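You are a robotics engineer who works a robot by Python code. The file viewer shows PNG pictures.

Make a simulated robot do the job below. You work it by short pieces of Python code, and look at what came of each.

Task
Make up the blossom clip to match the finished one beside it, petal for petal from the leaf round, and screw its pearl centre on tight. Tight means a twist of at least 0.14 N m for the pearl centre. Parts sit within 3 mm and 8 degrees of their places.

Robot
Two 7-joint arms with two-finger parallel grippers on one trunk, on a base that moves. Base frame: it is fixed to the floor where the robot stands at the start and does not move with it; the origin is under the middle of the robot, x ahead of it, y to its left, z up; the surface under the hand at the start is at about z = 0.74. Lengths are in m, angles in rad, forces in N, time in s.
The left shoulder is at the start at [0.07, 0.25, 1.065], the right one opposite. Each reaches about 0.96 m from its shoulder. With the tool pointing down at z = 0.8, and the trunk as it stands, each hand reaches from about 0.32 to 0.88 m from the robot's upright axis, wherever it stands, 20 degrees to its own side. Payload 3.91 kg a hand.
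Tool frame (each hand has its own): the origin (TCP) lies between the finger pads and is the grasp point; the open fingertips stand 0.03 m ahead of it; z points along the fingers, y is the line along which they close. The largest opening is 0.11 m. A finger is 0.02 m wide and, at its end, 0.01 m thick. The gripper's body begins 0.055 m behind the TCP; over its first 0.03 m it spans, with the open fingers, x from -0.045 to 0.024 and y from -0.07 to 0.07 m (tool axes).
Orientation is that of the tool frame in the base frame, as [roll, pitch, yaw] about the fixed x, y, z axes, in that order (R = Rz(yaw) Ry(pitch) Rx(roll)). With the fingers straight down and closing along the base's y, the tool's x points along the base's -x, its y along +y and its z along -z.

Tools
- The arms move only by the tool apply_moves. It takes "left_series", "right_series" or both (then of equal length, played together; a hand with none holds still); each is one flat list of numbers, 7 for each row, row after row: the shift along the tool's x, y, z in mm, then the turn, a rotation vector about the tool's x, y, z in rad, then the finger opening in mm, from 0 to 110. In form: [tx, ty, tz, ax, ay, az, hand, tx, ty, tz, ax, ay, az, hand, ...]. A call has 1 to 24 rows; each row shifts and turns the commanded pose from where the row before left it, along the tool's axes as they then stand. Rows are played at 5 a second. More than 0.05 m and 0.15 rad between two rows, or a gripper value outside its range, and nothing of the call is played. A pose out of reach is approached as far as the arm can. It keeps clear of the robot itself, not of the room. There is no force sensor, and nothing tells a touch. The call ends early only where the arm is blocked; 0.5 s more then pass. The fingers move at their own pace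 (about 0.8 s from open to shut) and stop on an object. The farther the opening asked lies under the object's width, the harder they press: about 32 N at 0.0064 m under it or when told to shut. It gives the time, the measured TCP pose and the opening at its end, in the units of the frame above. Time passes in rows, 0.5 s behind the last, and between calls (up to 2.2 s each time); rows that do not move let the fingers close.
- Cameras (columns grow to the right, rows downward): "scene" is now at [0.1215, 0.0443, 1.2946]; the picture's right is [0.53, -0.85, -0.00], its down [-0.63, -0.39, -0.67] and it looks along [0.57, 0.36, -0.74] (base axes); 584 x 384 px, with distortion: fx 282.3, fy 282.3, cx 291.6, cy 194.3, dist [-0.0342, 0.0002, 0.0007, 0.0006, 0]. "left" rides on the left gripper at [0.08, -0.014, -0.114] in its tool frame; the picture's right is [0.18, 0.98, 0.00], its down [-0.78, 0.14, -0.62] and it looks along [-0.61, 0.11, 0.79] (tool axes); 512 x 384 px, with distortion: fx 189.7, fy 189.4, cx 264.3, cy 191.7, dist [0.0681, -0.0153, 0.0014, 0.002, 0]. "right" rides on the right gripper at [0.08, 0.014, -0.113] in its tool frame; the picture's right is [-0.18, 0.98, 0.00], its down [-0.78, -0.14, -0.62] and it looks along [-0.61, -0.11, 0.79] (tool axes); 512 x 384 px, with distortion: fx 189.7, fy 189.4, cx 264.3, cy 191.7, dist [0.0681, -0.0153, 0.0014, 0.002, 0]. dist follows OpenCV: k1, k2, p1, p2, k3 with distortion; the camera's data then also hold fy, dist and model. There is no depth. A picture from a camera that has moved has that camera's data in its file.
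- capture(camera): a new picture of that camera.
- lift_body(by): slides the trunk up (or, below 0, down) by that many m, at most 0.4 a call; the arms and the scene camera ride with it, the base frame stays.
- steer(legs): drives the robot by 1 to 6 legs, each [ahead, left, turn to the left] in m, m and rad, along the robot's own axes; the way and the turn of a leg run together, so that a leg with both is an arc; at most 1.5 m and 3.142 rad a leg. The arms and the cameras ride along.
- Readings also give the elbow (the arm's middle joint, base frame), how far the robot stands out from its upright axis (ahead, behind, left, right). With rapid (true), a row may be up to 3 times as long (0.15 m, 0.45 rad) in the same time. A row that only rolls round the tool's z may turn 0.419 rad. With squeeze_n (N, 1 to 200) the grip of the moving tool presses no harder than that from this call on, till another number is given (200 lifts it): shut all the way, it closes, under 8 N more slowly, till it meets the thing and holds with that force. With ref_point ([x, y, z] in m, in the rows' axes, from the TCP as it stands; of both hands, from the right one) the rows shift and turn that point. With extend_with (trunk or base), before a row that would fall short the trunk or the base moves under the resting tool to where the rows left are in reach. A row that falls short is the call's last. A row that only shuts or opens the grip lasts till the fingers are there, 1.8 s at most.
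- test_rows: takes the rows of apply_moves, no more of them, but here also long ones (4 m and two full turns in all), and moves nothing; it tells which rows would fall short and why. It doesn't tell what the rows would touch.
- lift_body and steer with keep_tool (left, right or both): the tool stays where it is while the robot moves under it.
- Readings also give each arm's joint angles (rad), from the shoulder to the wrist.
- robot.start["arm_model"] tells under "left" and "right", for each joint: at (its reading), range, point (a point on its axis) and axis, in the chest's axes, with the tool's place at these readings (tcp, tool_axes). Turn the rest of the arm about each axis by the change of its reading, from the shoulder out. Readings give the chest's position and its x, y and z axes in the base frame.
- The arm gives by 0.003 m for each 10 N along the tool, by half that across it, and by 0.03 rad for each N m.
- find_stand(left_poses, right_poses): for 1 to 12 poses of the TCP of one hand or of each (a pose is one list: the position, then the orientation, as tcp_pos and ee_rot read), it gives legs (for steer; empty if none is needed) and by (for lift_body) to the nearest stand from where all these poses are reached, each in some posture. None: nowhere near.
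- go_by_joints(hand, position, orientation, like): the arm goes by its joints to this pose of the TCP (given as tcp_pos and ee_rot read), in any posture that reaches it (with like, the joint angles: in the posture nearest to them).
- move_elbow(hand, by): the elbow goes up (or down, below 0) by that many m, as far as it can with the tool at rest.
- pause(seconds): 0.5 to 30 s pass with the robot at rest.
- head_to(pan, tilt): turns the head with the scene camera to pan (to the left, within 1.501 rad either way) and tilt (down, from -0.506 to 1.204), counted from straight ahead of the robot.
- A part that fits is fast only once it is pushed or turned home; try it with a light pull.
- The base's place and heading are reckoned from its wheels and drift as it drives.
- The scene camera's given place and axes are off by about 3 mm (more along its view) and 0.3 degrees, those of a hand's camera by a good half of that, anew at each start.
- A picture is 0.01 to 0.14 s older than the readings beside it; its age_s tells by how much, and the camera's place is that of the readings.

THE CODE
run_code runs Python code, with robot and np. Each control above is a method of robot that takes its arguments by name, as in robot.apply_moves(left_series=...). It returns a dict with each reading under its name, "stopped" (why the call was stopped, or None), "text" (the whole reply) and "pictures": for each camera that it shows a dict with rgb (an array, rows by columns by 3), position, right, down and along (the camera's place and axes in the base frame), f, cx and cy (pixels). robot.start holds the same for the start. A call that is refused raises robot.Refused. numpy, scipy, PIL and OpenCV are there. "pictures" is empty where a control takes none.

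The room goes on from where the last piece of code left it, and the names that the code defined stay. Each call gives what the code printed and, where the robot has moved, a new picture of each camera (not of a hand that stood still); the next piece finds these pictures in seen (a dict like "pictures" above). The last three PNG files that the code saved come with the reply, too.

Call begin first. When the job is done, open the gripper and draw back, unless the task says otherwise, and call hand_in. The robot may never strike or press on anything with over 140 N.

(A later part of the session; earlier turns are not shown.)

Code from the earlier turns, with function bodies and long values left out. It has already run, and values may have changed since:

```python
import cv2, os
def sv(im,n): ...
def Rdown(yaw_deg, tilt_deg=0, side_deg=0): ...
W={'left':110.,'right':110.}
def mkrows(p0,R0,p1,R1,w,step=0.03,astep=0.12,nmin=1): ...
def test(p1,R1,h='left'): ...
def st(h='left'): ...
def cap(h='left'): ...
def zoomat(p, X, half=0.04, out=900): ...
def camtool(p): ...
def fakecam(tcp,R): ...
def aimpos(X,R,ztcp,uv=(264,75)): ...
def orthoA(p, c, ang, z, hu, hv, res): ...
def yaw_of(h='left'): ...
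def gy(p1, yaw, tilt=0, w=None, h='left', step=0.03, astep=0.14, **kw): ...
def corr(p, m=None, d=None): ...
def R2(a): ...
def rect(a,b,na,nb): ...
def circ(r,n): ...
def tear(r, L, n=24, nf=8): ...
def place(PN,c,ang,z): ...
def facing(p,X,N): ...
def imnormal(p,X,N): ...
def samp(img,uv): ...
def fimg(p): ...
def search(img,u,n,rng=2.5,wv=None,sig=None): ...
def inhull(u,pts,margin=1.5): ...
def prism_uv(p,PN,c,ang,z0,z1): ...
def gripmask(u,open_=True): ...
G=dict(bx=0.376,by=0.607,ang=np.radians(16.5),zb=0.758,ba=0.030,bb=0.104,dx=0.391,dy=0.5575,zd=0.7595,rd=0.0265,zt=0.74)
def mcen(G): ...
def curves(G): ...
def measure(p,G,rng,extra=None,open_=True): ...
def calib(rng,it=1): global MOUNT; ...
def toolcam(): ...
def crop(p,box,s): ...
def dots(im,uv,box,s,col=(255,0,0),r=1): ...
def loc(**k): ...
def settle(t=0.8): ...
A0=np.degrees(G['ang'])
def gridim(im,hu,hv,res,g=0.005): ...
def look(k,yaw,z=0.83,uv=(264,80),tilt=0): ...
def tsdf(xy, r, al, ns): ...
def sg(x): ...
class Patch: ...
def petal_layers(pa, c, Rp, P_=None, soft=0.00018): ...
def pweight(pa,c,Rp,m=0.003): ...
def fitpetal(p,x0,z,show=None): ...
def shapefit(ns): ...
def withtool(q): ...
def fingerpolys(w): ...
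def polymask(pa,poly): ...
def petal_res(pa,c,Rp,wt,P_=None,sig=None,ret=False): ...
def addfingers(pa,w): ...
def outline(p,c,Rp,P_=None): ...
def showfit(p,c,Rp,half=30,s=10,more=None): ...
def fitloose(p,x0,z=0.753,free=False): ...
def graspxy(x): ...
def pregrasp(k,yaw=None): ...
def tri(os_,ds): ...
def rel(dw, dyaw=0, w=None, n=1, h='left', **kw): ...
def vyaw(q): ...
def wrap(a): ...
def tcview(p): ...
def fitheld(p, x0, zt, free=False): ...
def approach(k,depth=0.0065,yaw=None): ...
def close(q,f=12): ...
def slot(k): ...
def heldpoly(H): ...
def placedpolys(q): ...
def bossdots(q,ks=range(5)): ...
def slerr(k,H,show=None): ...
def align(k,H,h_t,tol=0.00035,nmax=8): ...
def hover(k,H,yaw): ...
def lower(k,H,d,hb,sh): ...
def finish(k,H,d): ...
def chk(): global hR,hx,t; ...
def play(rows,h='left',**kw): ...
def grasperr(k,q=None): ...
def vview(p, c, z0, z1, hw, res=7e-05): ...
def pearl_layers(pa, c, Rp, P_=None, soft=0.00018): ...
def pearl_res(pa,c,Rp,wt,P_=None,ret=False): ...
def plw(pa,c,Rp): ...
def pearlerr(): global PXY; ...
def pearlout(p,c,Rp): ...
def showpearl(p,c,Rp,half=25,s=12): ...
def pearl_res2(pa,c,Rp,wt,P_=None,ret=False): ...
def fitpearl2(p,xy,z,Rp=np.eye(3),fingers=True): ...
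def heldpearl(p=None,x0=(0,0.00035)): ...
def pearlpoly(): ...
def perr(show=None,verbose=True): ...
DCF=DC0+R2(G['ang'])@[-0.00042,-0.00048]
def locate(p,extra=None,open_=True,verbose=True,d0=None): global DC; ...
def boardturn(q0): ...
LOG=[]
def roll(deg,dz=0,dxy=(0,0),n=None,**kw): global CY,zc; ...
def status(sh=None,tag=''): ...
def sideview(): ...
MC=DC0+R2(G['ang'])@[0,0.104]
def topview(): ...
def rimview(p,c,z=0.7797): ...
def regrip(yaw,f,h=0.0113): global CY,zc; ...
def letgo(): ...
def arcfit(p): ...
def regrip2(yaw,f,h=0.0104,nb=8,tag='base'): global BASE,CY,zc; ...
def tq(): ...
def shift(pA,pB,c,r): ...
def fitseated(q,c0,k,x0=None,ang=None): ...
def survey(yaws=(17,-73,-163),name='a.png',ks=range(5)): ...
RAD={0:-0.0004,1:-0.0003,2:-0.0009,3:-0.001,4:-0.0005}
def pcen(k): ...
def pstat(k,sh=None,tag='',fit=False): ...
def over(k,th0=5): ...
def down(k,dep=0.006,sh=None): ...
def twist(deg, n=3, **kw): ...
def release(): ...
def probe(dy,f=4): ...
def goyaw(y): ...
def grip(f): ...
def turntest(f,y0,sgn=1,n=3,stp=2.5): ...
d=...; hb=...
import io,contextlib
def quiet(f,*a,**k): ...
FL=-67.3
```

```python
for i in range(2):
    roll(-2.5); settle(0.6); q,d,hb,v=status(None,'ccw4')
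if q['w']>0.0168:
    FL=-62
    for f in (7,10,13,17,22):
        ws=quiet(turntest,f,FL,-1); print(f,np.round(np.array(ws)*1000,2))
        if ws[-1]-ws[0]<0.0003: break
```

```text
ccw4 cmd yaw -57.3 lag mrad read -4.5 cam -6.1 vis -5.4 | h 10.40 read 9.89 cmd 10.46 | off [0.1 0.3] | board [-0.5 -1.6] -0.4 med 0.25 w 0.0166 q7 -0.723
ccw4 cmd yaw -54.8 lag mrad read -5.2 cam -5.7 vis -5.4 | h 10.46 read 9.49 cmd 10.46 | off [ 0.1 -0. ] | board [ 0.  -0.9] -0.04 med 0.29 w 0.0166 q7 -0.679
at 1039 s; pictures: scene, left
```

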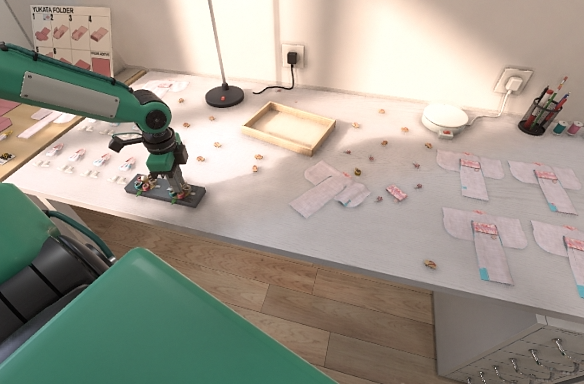

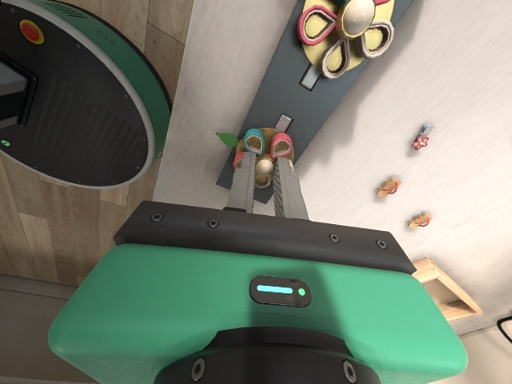

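```python
def strip(ls,name='a.png',ncol=4):
    ims=[]
    for l in ls:
        q=l['q']; im=orthoA(q,DCF,np.degrees(l['cy']),0.7716,0.031,0.031,0.000125).copy()
        for k in range(5):
            c,a=slot(k)
            L=((tear(0.0057,0.010,14,4)[0]@R2(a).T+c)-DCF)@R2(l['cy']); dots(im,np.c_[(0.031-L[:,1])/0.000125-.5,(0.031-L[:,0])/0.000125-.5],(0,0),1,(0,0,255),1.2)
        im=im[220:].copy(); cv2.putText(im,'%.0f w%.1f'%(np.degrees(l['cy']),l['w']*1e3),(5,25),0,0.8,(255,255,0),2); ims.append(im)
    while len(ims)%ncol: ims.append(ims[-1]*0)
    sv(np.vstack([np.hstack(ims[i:i+ncol]) for i in range(0,len(ims),ncol)]),name)
for i in range(5):
    roll(-2.5); settle(0.6); q,d,hb,v=status(None,'ccw4')
    if q['w']>0.01695: break
strip(LOG[-12:])
```

```text
ccw4 cmd yaw -52.3 lag mrad read -2.8 cam -0.9 vis -0.4 | h 10.74 read 9.49 cmd 10.46 | off [ 0.1 -0.2] | board [-1.6 -0.2] -0.2 med 0.20 w 0.0169 q7 -0.632
ccw4 cmd yaw -49.8 lag mrad read -2.4 cam -3.2 vis -2.7 | h 10.27 read 9.59 cmd 10.46 | off [ 0.3 -0.2] | board [ 0.4 -0.2] -0.38 med 0.24 w 0.0172 q7 -0.593
at 1041 s; pictures: scene, left, a.png
```

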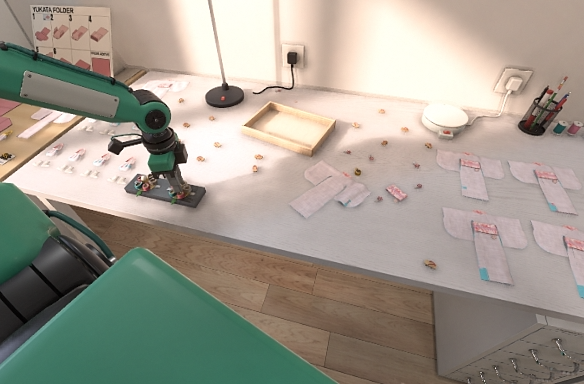

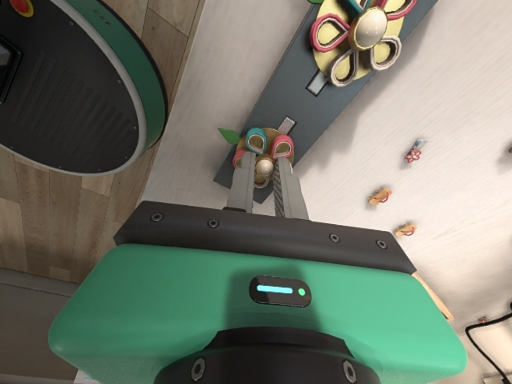

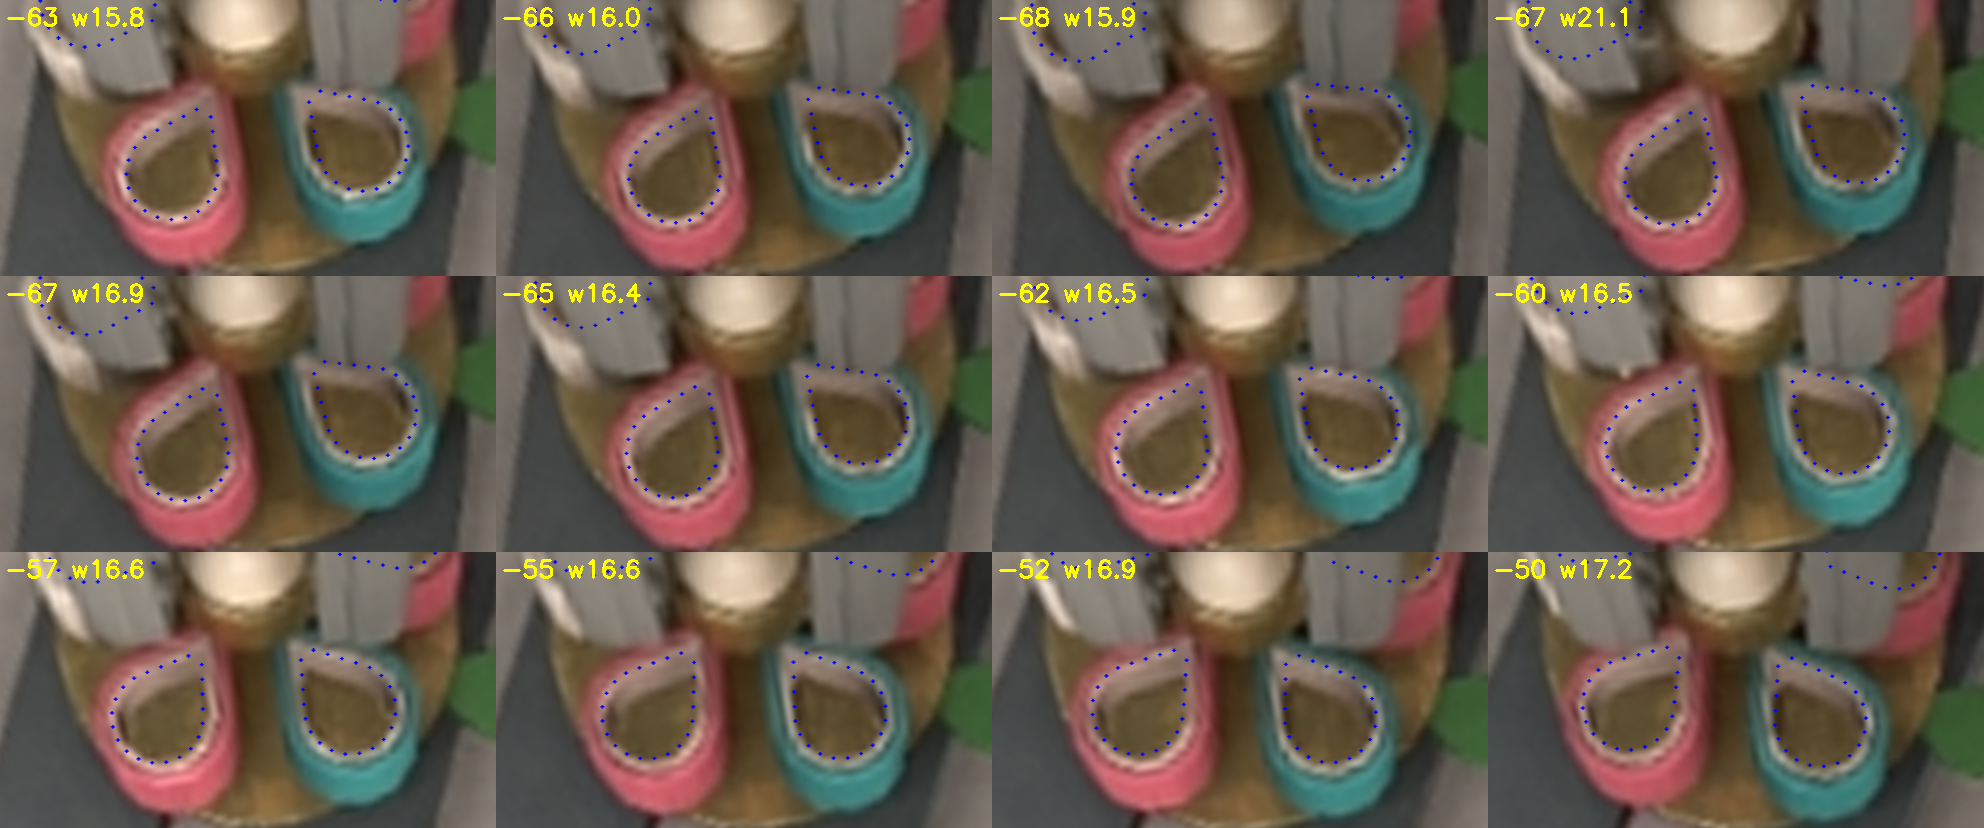

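```python
FL=-58
for f in (7,10,13,17):
    ws=quiet(turntest,f,FL,-1,4); print(f,np.round(np.array(ws)*1000,2))
    if ws[-1]-min(ws)<0.0004: break
letgo(); o=survey(yaws=(-73,-19,17))
```

```text
7 [16.3 16.4 16.6 17.1 16.8]
10 [16.3 16.3 16.3 16.6 16.6]
0 [[9.4, 0.0, 0.8], [10.3, -0.1, 0.3], [10.3, -0.1, 1.1]]
1 [[3.2, -0.1, -0.0], [4.6, -0.1, 0.2], [3.6, 0.3, 0.3]]
2 [[4.5, -0.6, -0.4], [3.0, -0.5, -0.3], [2.7, -0.2, -0.5]]
3 [[8.5, -1.2, 0.4], [9.0, -1.2, 0.2], [8.6, -1.3, -0.1]]
4 [[12.6, -0.7, 0.8], [12.6, -1.0, 0.7], [12.2, -1.0, 0.7]]
at 1071 s; pictures: scene, left, a.png
```

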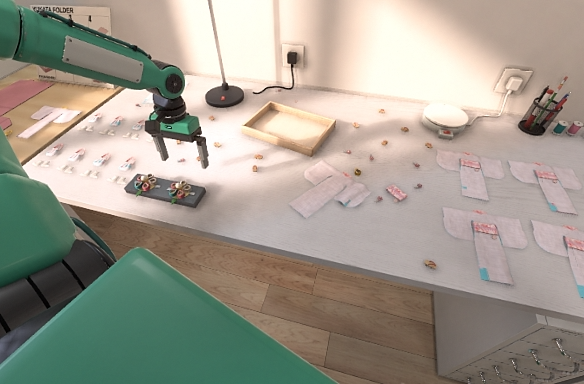

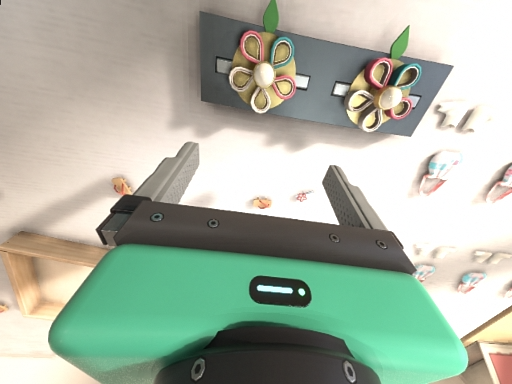

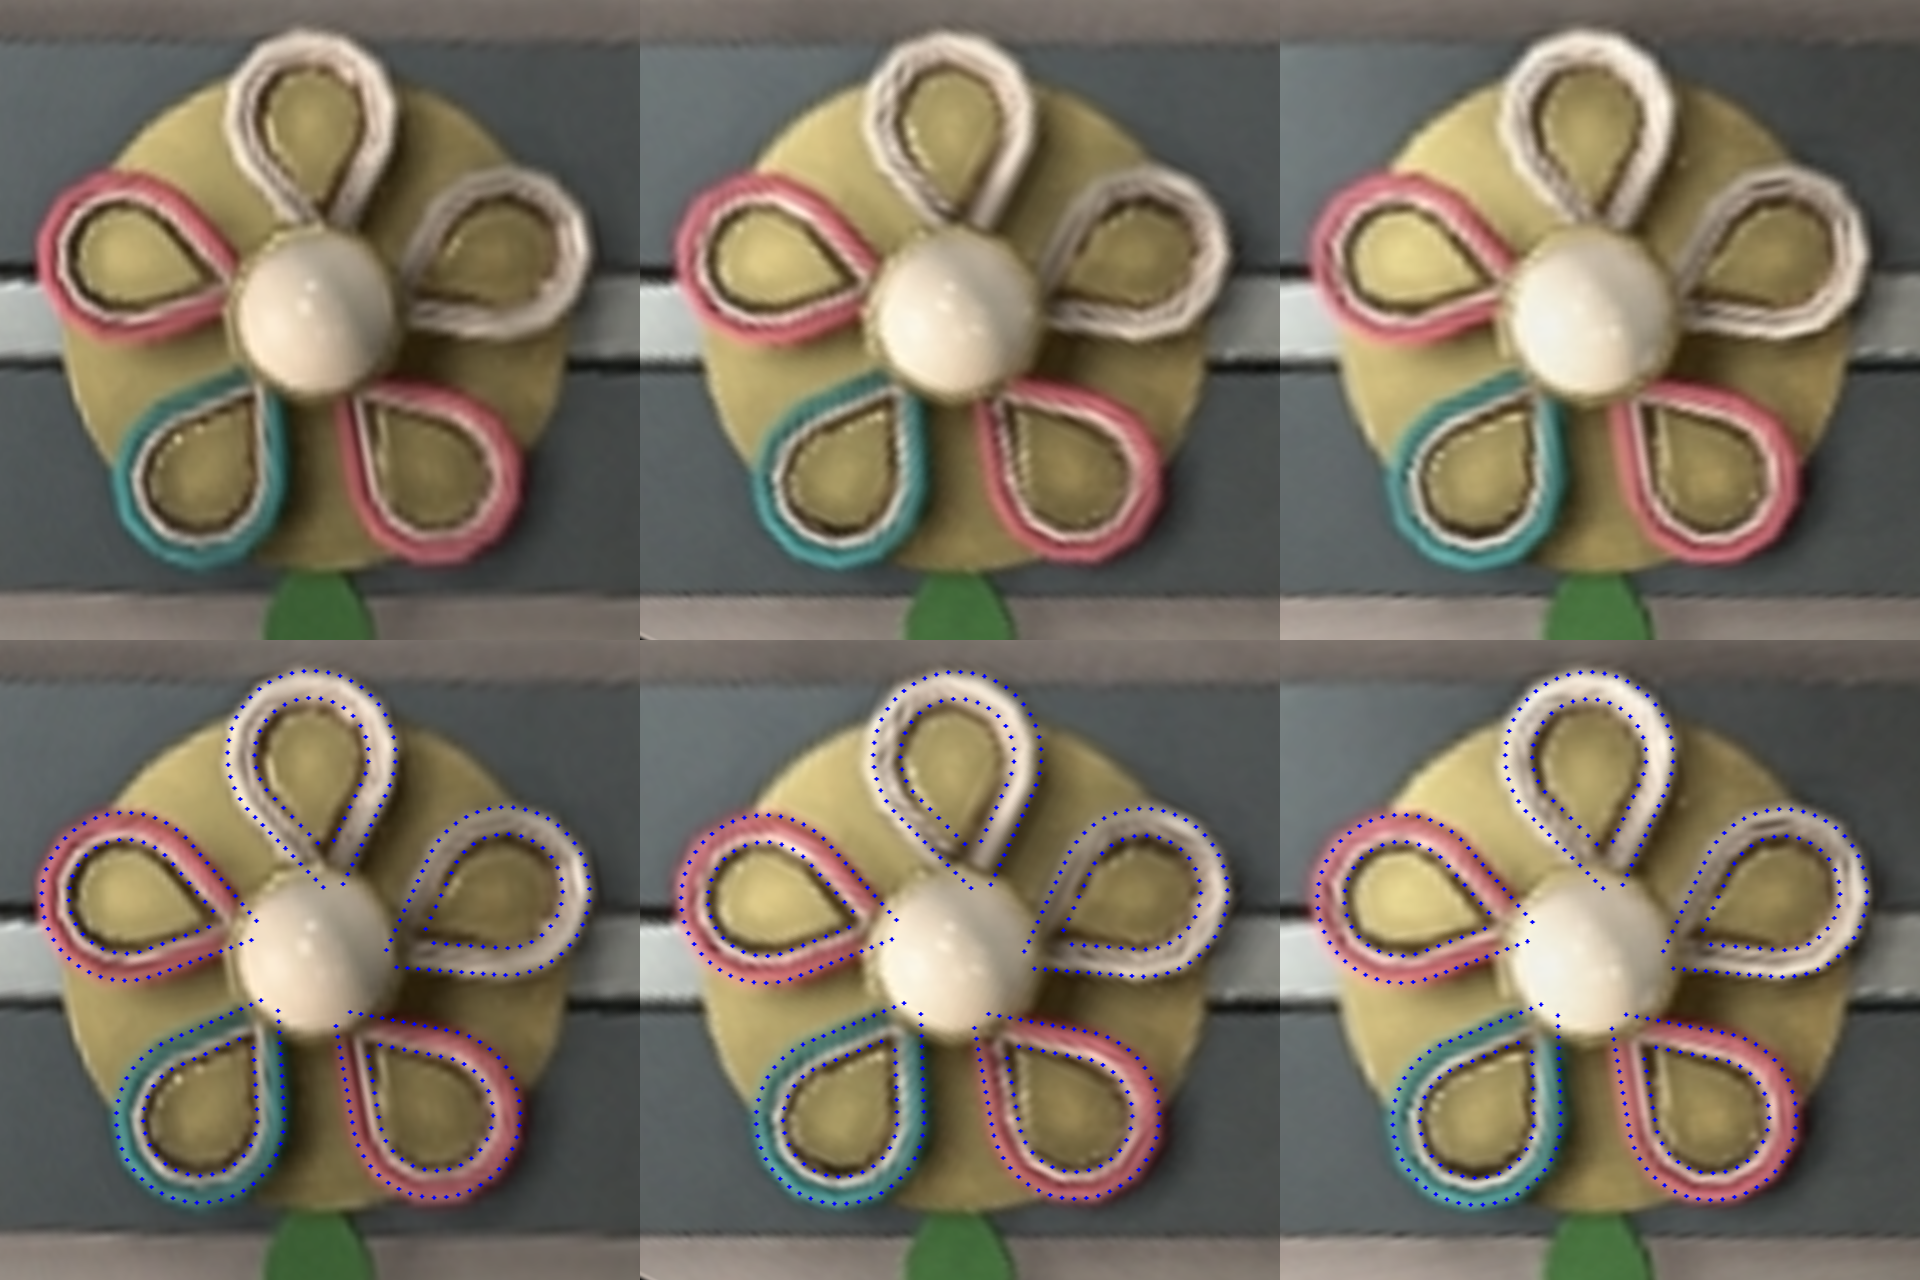

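```python
RAD.update({0:-0.0002,1:-0.0001,2:-0.0005,3:-0.001,4:-0.0008})
def leafang(q,c,z=0.7605):
    im=orthoA(q,c,A0+180,z,0.06,0.016,0.0001).astype(float)[:310]
    g=np.clip((im[...,1]-np.maximum(im[...,0],im[...,2]))/(im[...,1]+5),0,1); g=np.clip(g/np.percentile(g[g>0.1],70),0,1); g[g<0.25]=0
    r=0.06-(np.arange(310)+.5)*1e-4; v=0.016-(np.arange(320)+.5)*1e-4; s=g.sum(1); m=s>25
    cen=(g*v).sum(1)[m]/s[m]; return np.degrees(np.average(cen/r[m],weights=s[m]))
def ptwist(k,turn,th0=5,steps=3,F=200):
    sh=[]; over(k,th0); quiet(down,k); pstat(k,sh,'ready')
    W['left']=0; play([[0]*7]*2,squeeze_n=F); settle(0.9); pstat(k,sh,'grip')
    for i in range(steps):
        twist(turn/steps); settle(0.7); pstat(k,sh,'t')
    return sh
def showsh(sh,name='a.png'):
    sv(np.hstack([s[40:400,150:450] for s in sh]),name)
sh=ptwist(3,12,th0=6); showsh(sh)
```

```text
ready k3 move(out,lat) [ 0.03 -0.31] depth 5.26 (read 6.70) th 6.0 w 0.0234 med 0.23 disc [0.01 0.02]
grip k3 move(out,lat) [0.64 0.35] depth 6.47 (read 5.40) th 5.9 w 0.0166 med 0.14 disc [0. 0.]
t k3 move(out,lat) [2.45 2.92] depth 6.40 (read 6.40) th 2.0 w 0.0166 med 0.19 disc [0. 0.]
t k3 move(out,lat) [-0.33  0.36] depth 5.13 (read 6.00) th -1.8 w 0.0166 med 0.19 disc [0.02 0.02]
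t k3 move(out,lat) [0.01 0.06] depth 5.90 (read 5.90) th -5.7 w 0.0166 med 0.11 disc [0.02 0.02]
at 1089 s; pictures: scene, left, a.png
```

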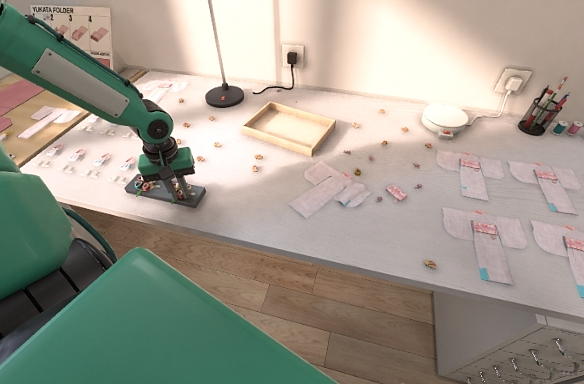

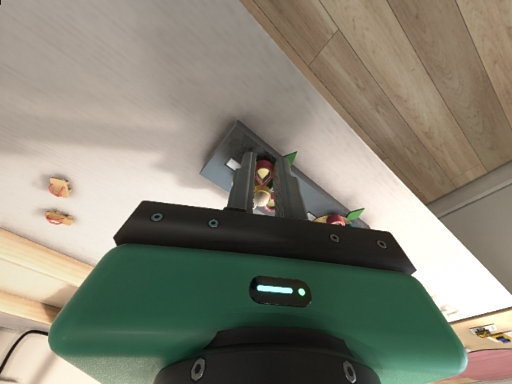

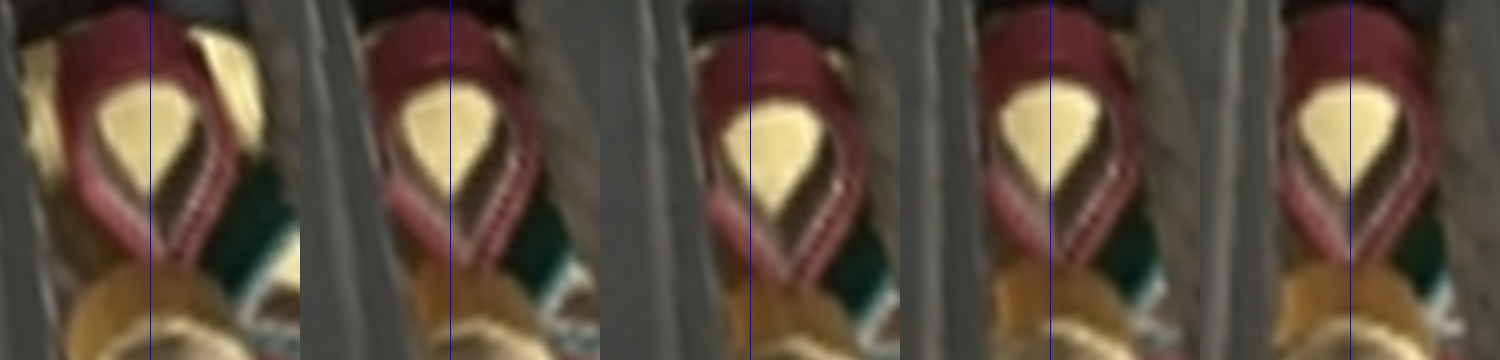

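```python
release(); sh=ptwist(4,14,th0=7); showsh(sh); st()
```

```text
ready k4 move(out,lat) [ 0.46 -0.18] depth 5.37 (read 5.80) th 7.0 w 0.0222 med 0.17 disc [ 0.02 -0.01]
grip k4 move(out,lat) [ 0.08 -0.2 ] depth 5.38 (read 5.80) th 6.9 w 0.0164 med 0.17 disc [ 0.02 -0.  ]
t k4 move(out,lat) [-0.08 -0.11] depth 4.90 (read 5.20) th 2.6 w 0.0164 med 0.19 disc [-0.01  0.01]
t k4 move(out,lat) [0.1  0.16] depth 5.53 (read 4.70) th -2.3 w 0.0164 med 0.21 disc [0. 0.]
t k4 move(out,lat) [-0.16  0.03] depth 5.17 (read 4.60) th -6.6 w 0.0164 med 0.25 disc [0. 0.]
left t 1110.7 p [0.4031 0.533  0.797 ] yaw/pitch/roll [ 1.1852e+02 -1.1000e-01  2.6000e-01] w 0.0164 q [-0.417, 2.285, -0.389, 2.025, 2.063, -0.585, 2.265]
at 1111 s; pictures: scene, left, a.png
```

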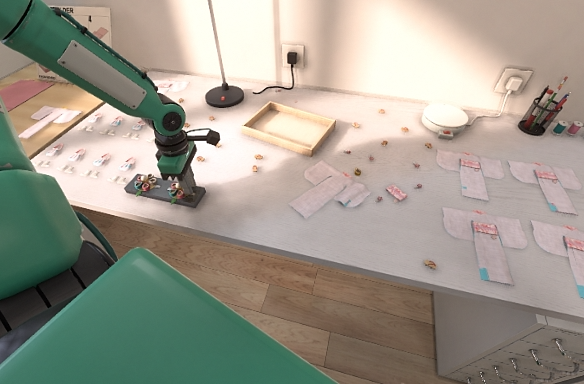

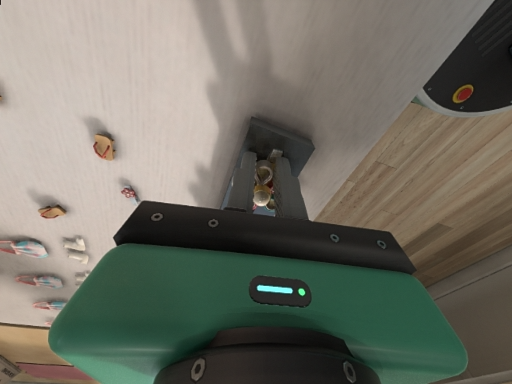

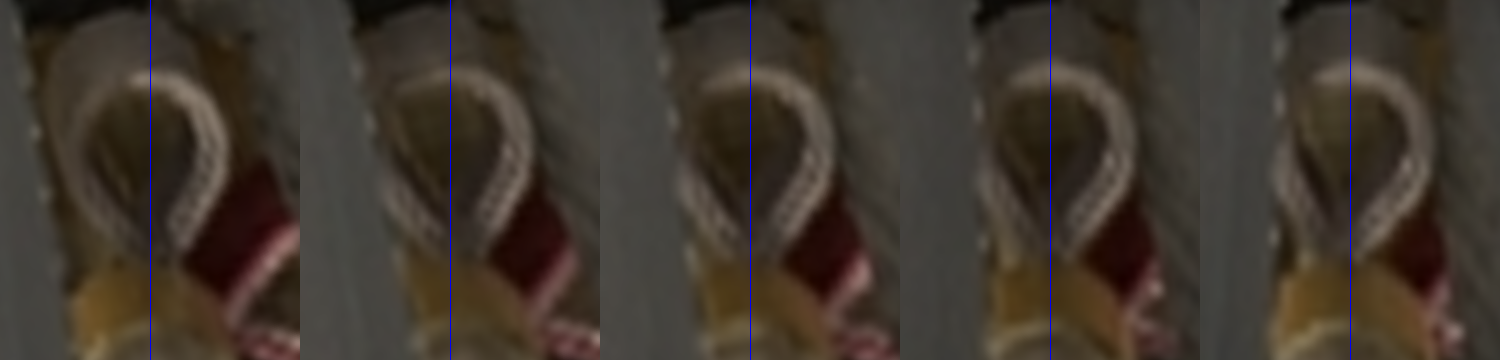

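```python
release()
def survey2(yaws=(17,-73,-163),name='a.png'):
    out={k:[] for k in range(5)}; ims=[]; La=[]; Q=[]
    for yaw in yaws:
        R=Rdown(yaw,-6); pp=aimpos([*DCF,0.7716],R,0.828,(264,72)); gy(pp,yaw,-6,w=110,squeeze_n=200); settle(0.7)
        p=cap(); q=locate(p,extra=placedpolys(corr(p)),verbose=False); Q.append(q)
        im=orthoA(q,DCF,A0,0.7716,0.032,0.032,0.0001); ov=im.copy()
        for k in range(5):
            x,dd,da=fitseated(q,DCF,k); out[k].append((da,*dd))
            o=tear(0.0084,0.0147,30,10)[0]; i_=tear(0.0057,0.010,20,6)[0]
            for pts in (o,i_):
                L=((pts@R2(x[2]).T+x[:2])-DCF)@R2(G['ang']); dots(ov,np.c_[(0.032-L[:,1])/0.0001-.5,(0.032-L[:,0])/0.0001-.5],(0,0),1,(0,0,255),1.5)
        ims.append(np.vstack([im,ov]))
        try: La.append((leafang(q,DCF),leafang(q,MC)))
        except Exception as e: La.append((np.nan,np.nan))
    sv(np.hstack(ims),name)
    for k in range(5): print(k,np.round(out[k],1).tolist(),'mean',np.mean(out[k],0).round(1))
    print('leaf mine/model',np.round(La,1).tolist())
    return out,Q
o,Q=survey2((17,-19,-73))
```

```text
0 [[7.4, 0.0, 0.3], [0.8, 0.0, 0.4], [6.0, -0.0, -0.1]] mean [4.7 0.  0.2]
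1 [[3.3, -0.3, -0.2], [2.2, -0.2, -0.4], [0.9, 0.2, -0.5]] mean [ 2.2 -0.1 -0.4]
2 [[1.3, -0.6, -0.6], [1.4, -0.7, -0.6], [2.8, -0.9, -0.5]] mean [ 1.8 -0.7 -0.6]
3 [[-0.2, -0.9, -0.6], [0.8, -1.0, -0.5], [0.9, -0.9, -0.4]] mean [ 0.5 -0.9 -0.5]
4 [[-3.4, -0.4, -0.3], [-2.1, -0.4, -0.3], [-3.2, -0.4, -0.4]] mean [-2.9 -0.4 -0.3]
leaf mine/model [[-1.3, 0.8], [nan, nan], [nan, nan]]
at 1123 s; pictures: scene, left, a.png
```

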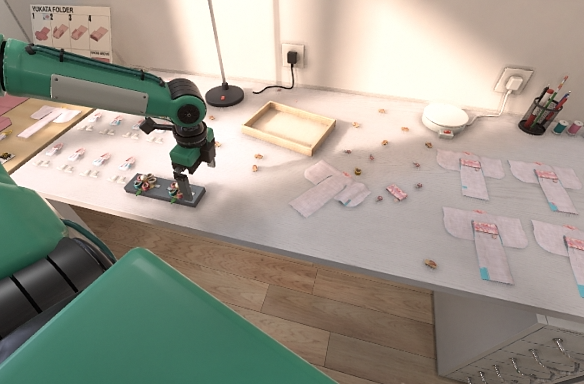

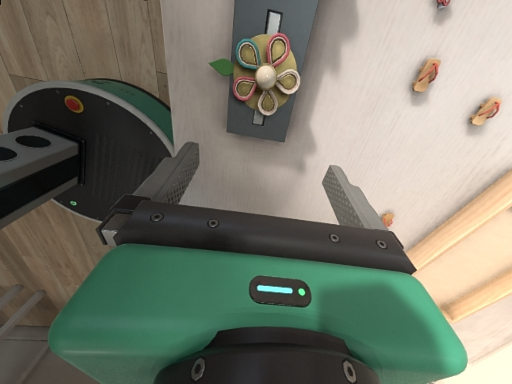

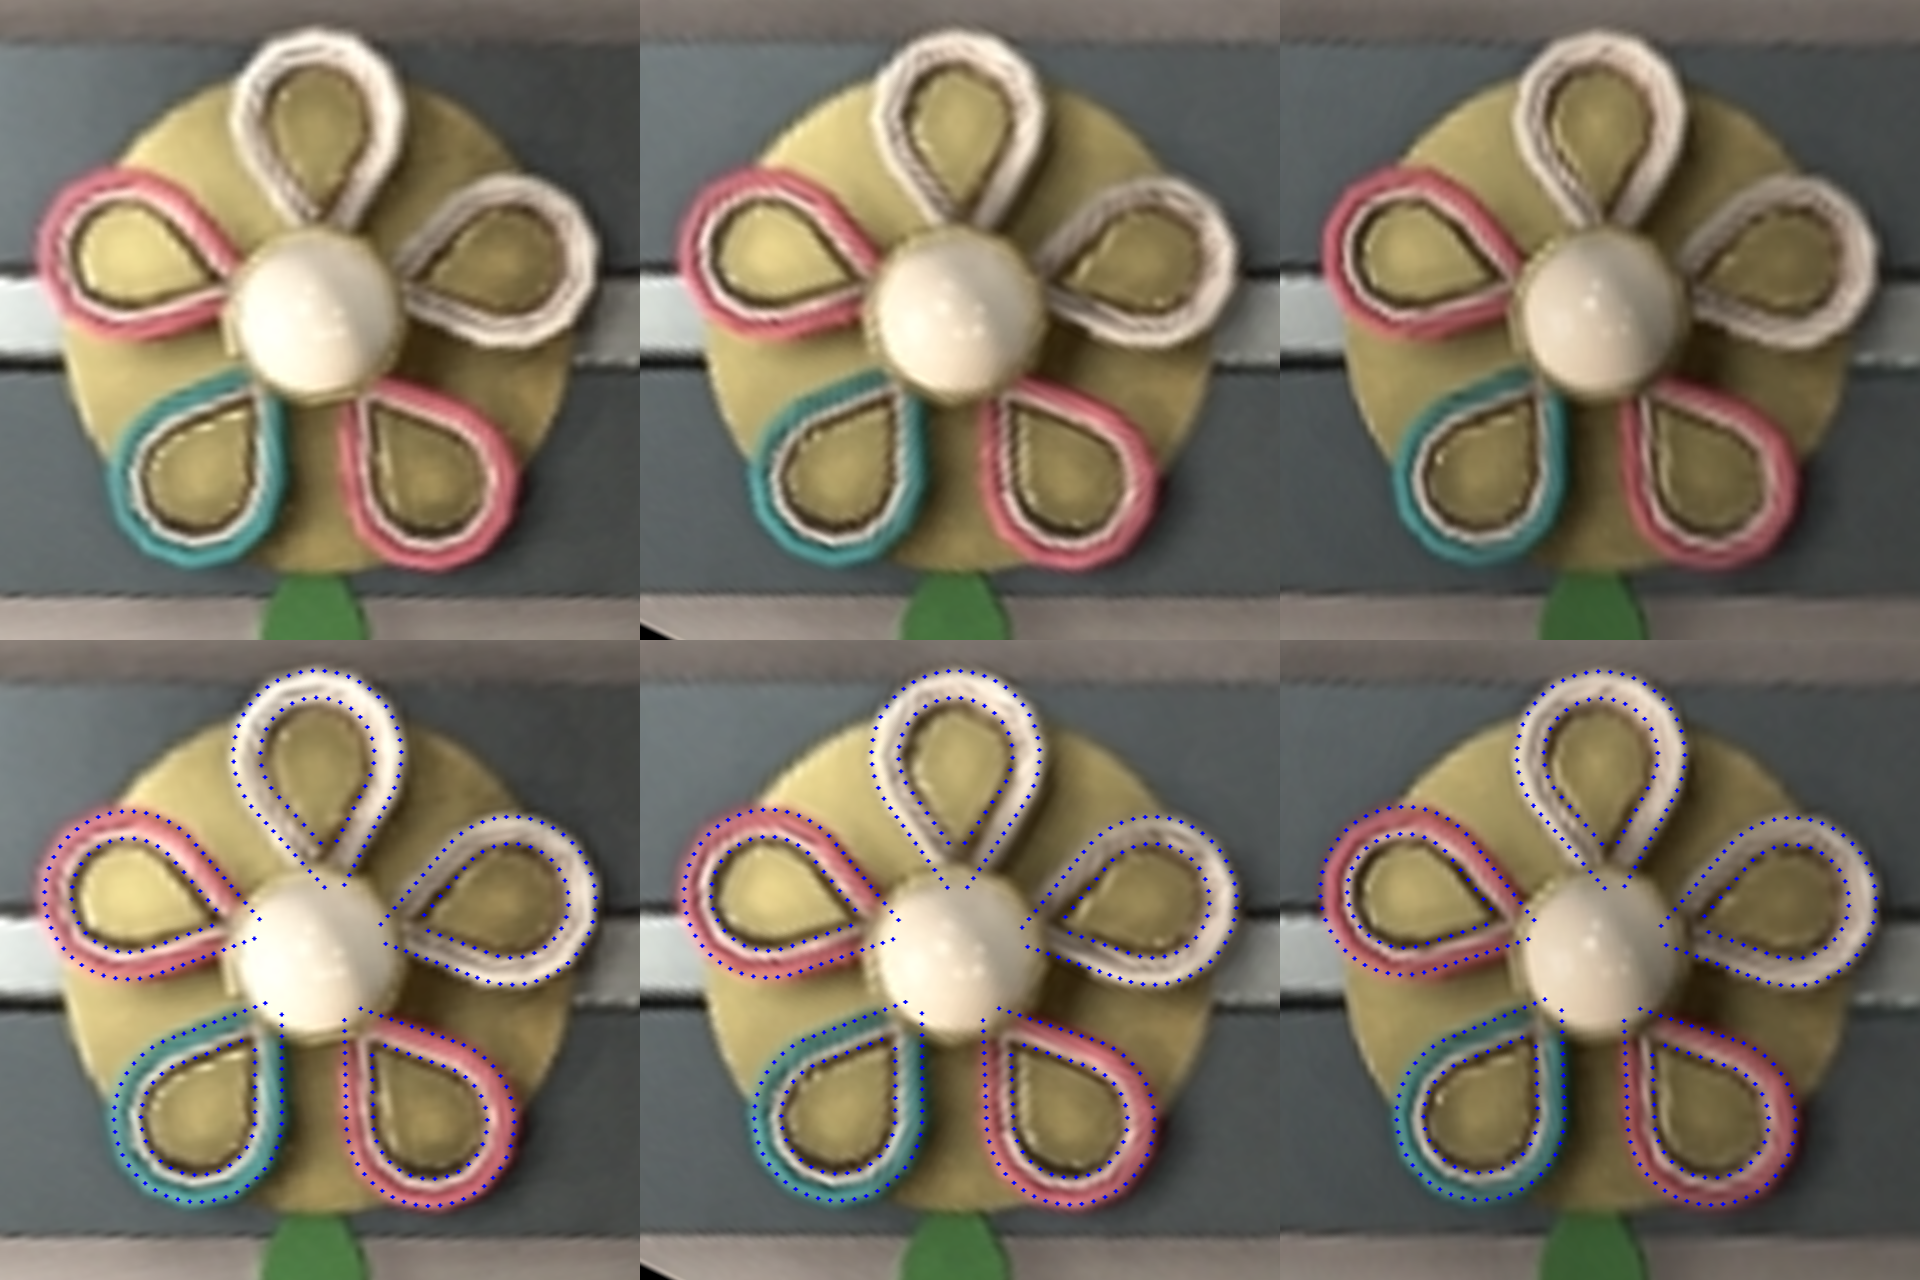

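```python
sh=ptwist(1,8,th0=4,steps=2); release(); showsh(sh,'a.png')
sh=ptwist(0,12,th0=6,steps=3); release(); showsh(sh,'b.png'); st()
```

```text
ready k1 move(out,lat) [0.3  0.27] depth 5.88 (read 5.90) th 4.1 w 0.0233 med 0.16 disc [0. 0.]
grip k1 move(out,lat) [0.5  0.42] depth 5.82 (read 5.90) th 4.1 w 0.0165 med 0.22 disc [0. 0.]
t k1 move(out,lat) [0.55 0.57] depth 6.05 (read 4.80) th 0.3 w 0.0163 med 0.19 disc [0. 0.]
t k1 move(out,lat) [-0.92  0.38] depth 6.07 (read 4.70) th -3.5 w 0.0164 med 0.14 disc [0. 0.]
ready k0 move(out,lat) [0.34 0.57] depth 6.98 (read 7.00) th 6.1 w 0.0222 med 0.20 disc [-0.02  0.  ]
grip k0 move(out,lat) [ 0.62 -0.13] depth 7.17 (read 7.50) th 6.1 w 0.0165 med 0.16 disc [0. 0.]
t k0 move(out,lat) [0.45 0.77] depth 7.23 (read 7.60) th 2.3 w 0.0165 med 0.18 disc [0. 0.]
t k0 move(out,lat) [0.28 0.81] depth 7.00 (read 5.70) th -1.2 w 0.0164 med 0.16 disc [0. 0.]
t k0 move(out,lat) [0.26 0.59] depth 6.66 (read 5.50) th -5.2 w 0.0164 med 0.17 disc [0. 0.]
left t 1160.7 p [0.4152 0.5641 0.8299] yaw/pitch/roll [-1.6837e+02 -6.0000e-02 -3.0000e-02] w 0.0226 q [0.112, 1.831, -0.443, 1.95, 1.7, -1.176, -2.66]
at 1161 s; pictures: scene, left, a.png, b.png
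```

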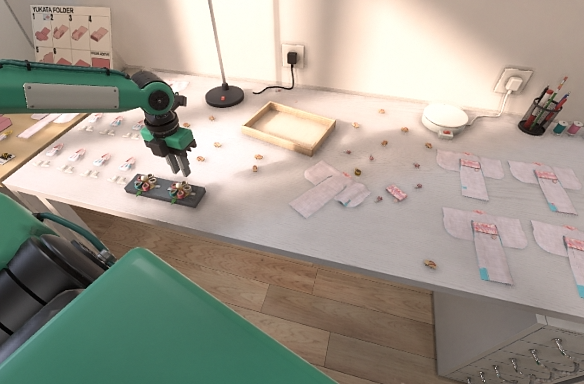

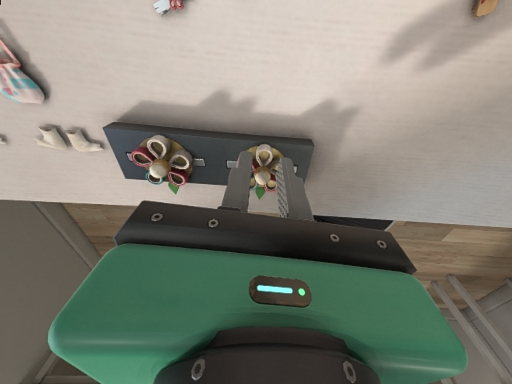

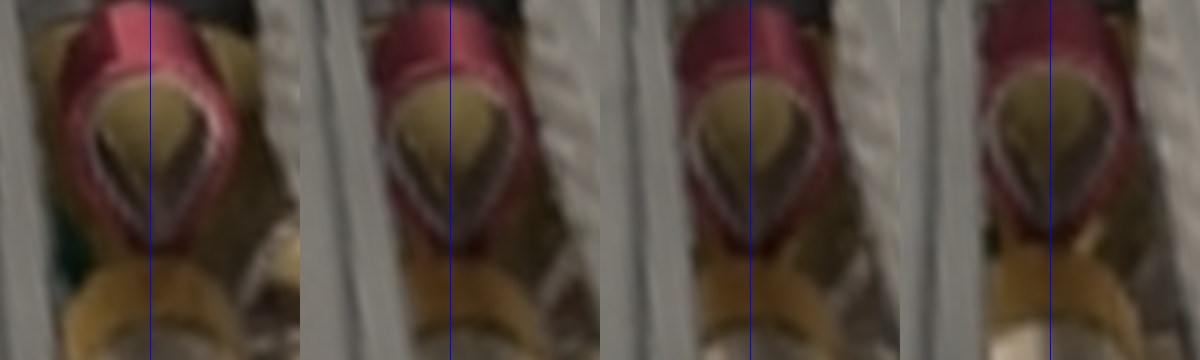

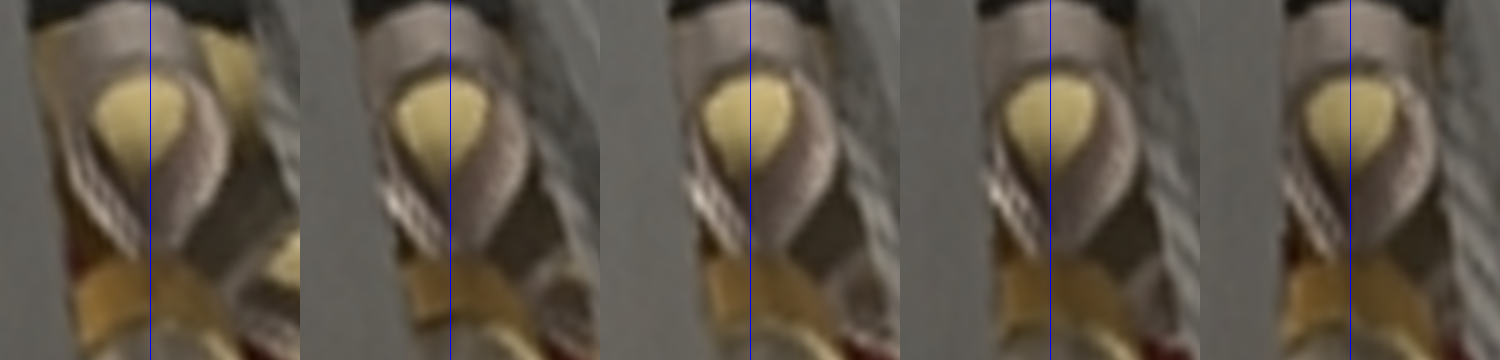

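```python
o,Q=survey2((-163,-73,17))
```

```text
0 [[-1.8, 0.1, -0.2], [-4.0, -0.3, 1.1], [0.7, 0.2, -0.7]] mean [-1.7 -0.   0. ]
1 [[-2.5, -0.2, -0.5], [-3.0, -0.1, -0.7], [-1.7, 0.5, -0.5]] mean [-2.4  0.  -0.6]
2 [[1.5, -0.5, -0.5], [2.4, -0.7, -0.6], [1.5, -0.7, -0.4]] mean [ 1.8 -0.6 -0.5]
3 [[-1.3, -0.9, -0.3], [0.1, -1.0, -0.3], [0.6, -0.8, -0.2]] mean [-0.2 -0.9 -0.3]
4 [[-4.1, -0.5, -0.1], [-2.3, -0.2, -0.1], [-7.3, -0.3, -0.1]] mean [-4.6 -0.3 -0.1]
leaf mine/model [[-1.0, 0.6], [nan, nan], [-0.8, 0.7]]
at 1170 s; pictures: scene, left, a.png
```

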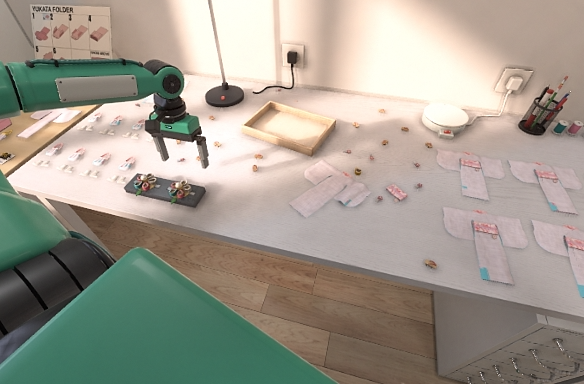

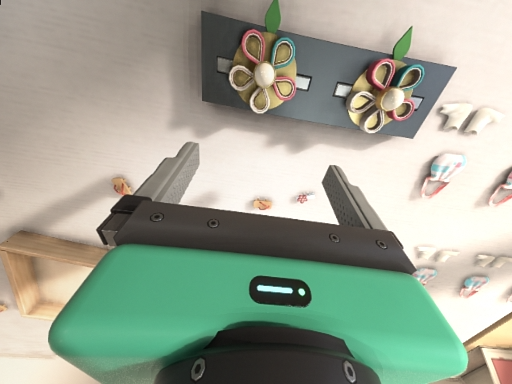

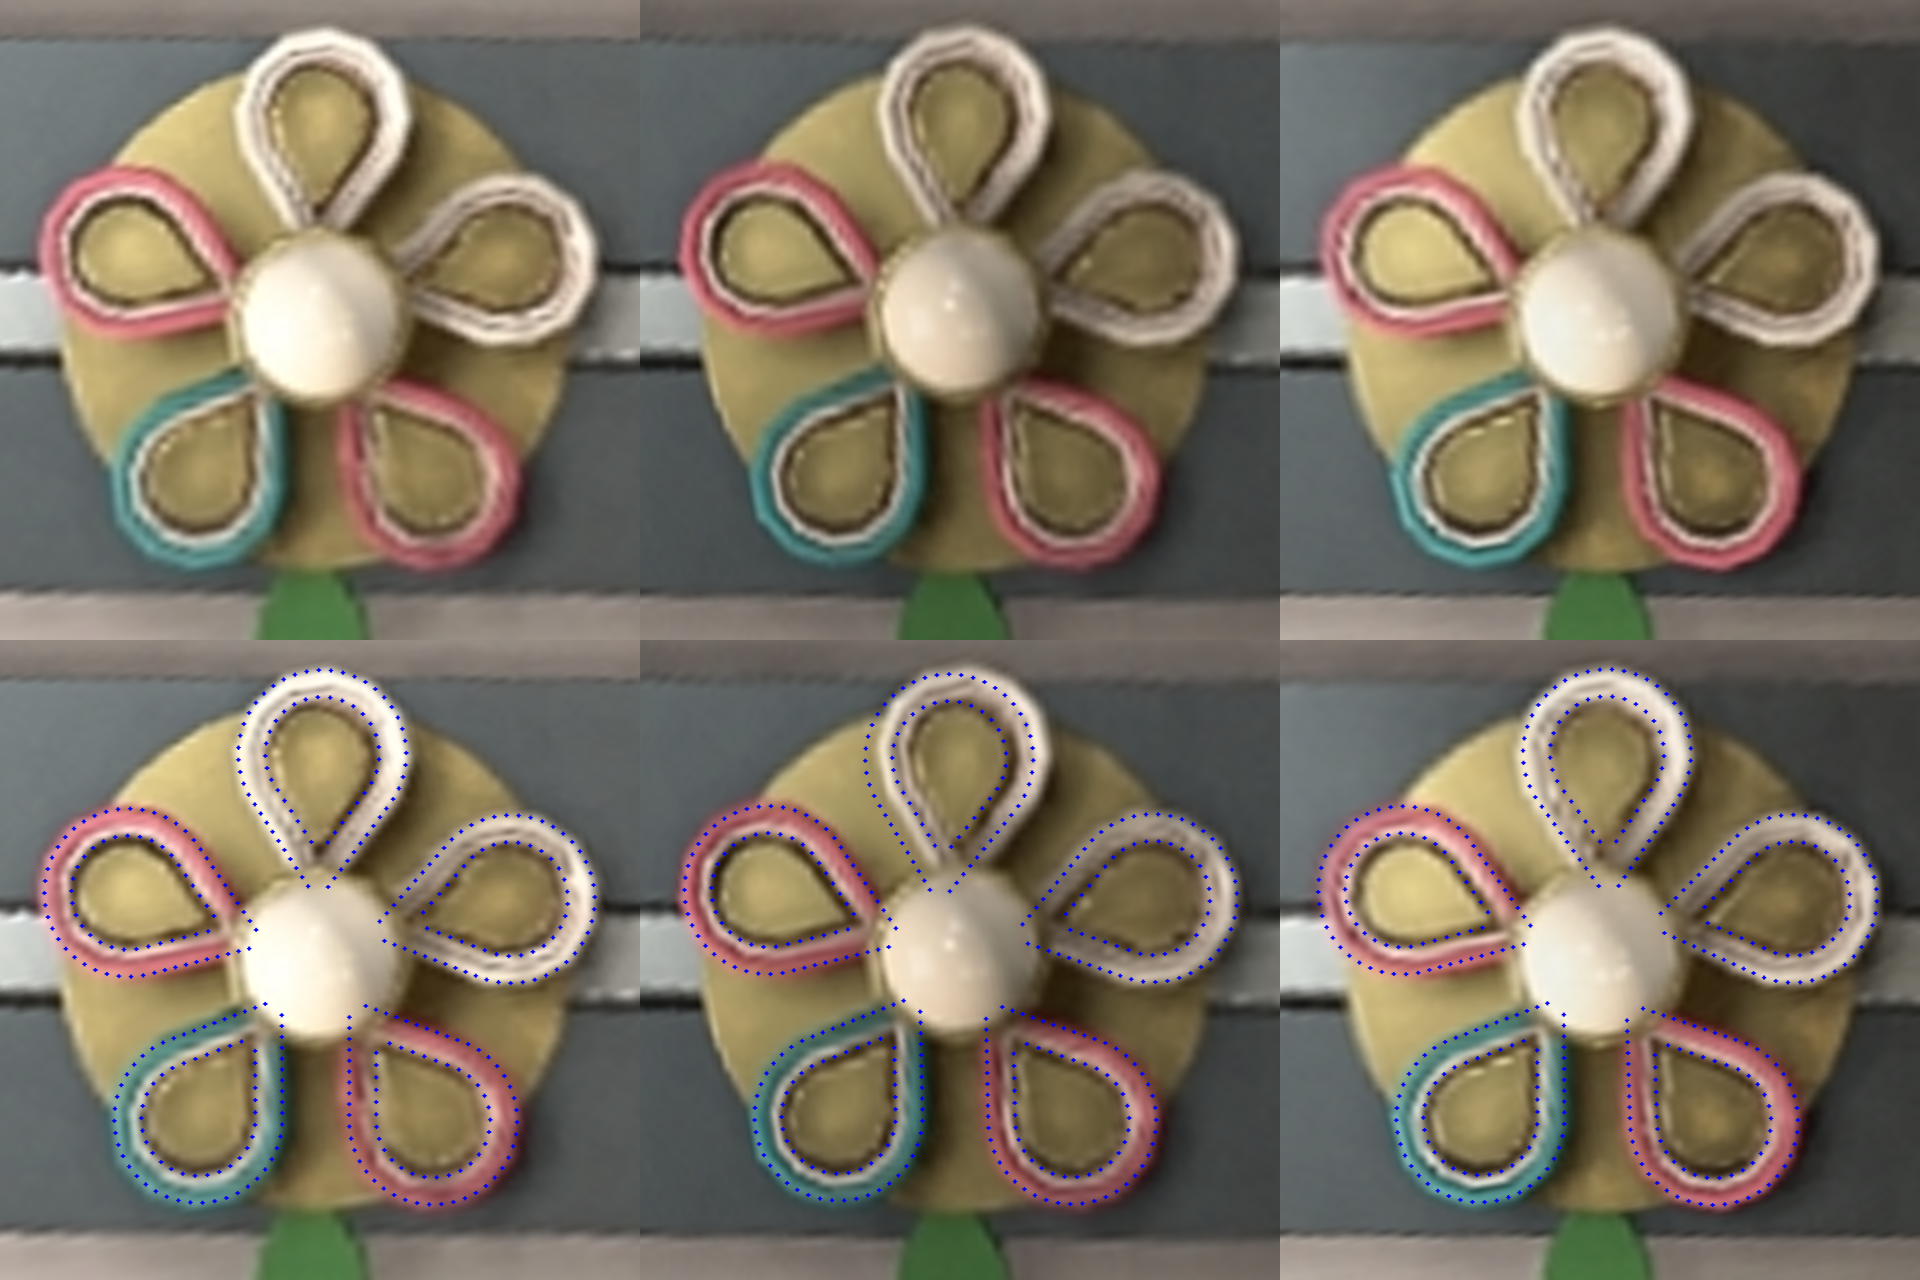

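```python
sh=ptwist(2,10,th0=5,steps=2); release(); showsh(sh,'b.png')
sh=ptwist(3,7,th0=3,steps=2); release(); showsh(sh,'c.png')
o,Q=survey2((53,17,-19))
```

```text
ready k2 move(out,lat) [-0.04 -0.11] depth 5.67 (read 4.60) th 5.1 w 0.0226 med 0.13 disc [ 0.01 -0.  ]
grip k2 move(out,lat) [-0.1 -0.2] depth 5.66 (read 4.60) th 5.1 w 0.0165 med 0.12 disc [0. 0.]
t k2 move(out,lat) [-0.46  0.58] depth 5.75 (read 7.10) th 0.1 w 0.0164 med 0.16 disc [ 0.01 -0.  ]
t k2 move(out,lat) [-0.47  0.62] depth 5.64 (read 7.00) th -4.9 w 0.0164 med 0.14 disc [ 0.01 -0.  ]
ready k3 move(out,lat) [-0.65  0.09] depth 5.97 (read 7.40) th 3.1 w 0.0221 med 0.12 disc [0.01 0.01]
grip k3 move(out,lat) [-0.69  0.05] depth 6.04 (read 7.40) th 3.2 w 0.0164 med 0.14 disc [0. 0.]
t k3 move(out,lat) [1.29 2.58] depth 6.91 (read 5.60) th 0.1 w 0.0164 med 0.23 disc [0. 0.]
t k3 move(out,lat) [-0.94  0.16] depth 6.43 (read 5.40) th -3.4 w 0.0165 med 0.21 disc [0.02 0.02]
0 [[-1.1, 0.1, -0.5], [0.6, 0.2, -0.4], [-1.1, -0.1, 0.2]] mean [-0.5  0.1 -0.2]
1 [[-1.5, 0.0, -0.5], [1.7, 0.5, -1.0], [-7.0, 0.4, -0.2]] mean [-2.3  0.3 -0.6]
2 [[-3.0, -0.5, -0.7], [-3.4, -0.7, -0.7], [-3.5, -0.8, -0.7]] mean [-3.3 -0.6 -0.7]
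3 [[-4.2, -0.6, -0.4], [-2.6, -0.8, -0.3], [-2.8, -0.8, -0.3]] mean [-3.2 -0.7 -0.3]
4 [[-2.8, -0.3, -0.3], [-3.6, -0.1, -0.1], [-2.8, -0.2, -0.2]] mean [-3.  -0.2 -0.2]
leaf mine/model [[-0.7, 0.8], [-0.7, 0.7], [nan, nan]]
at 1214 s; pictures: scene, left, b.png, c.png, a.png
```

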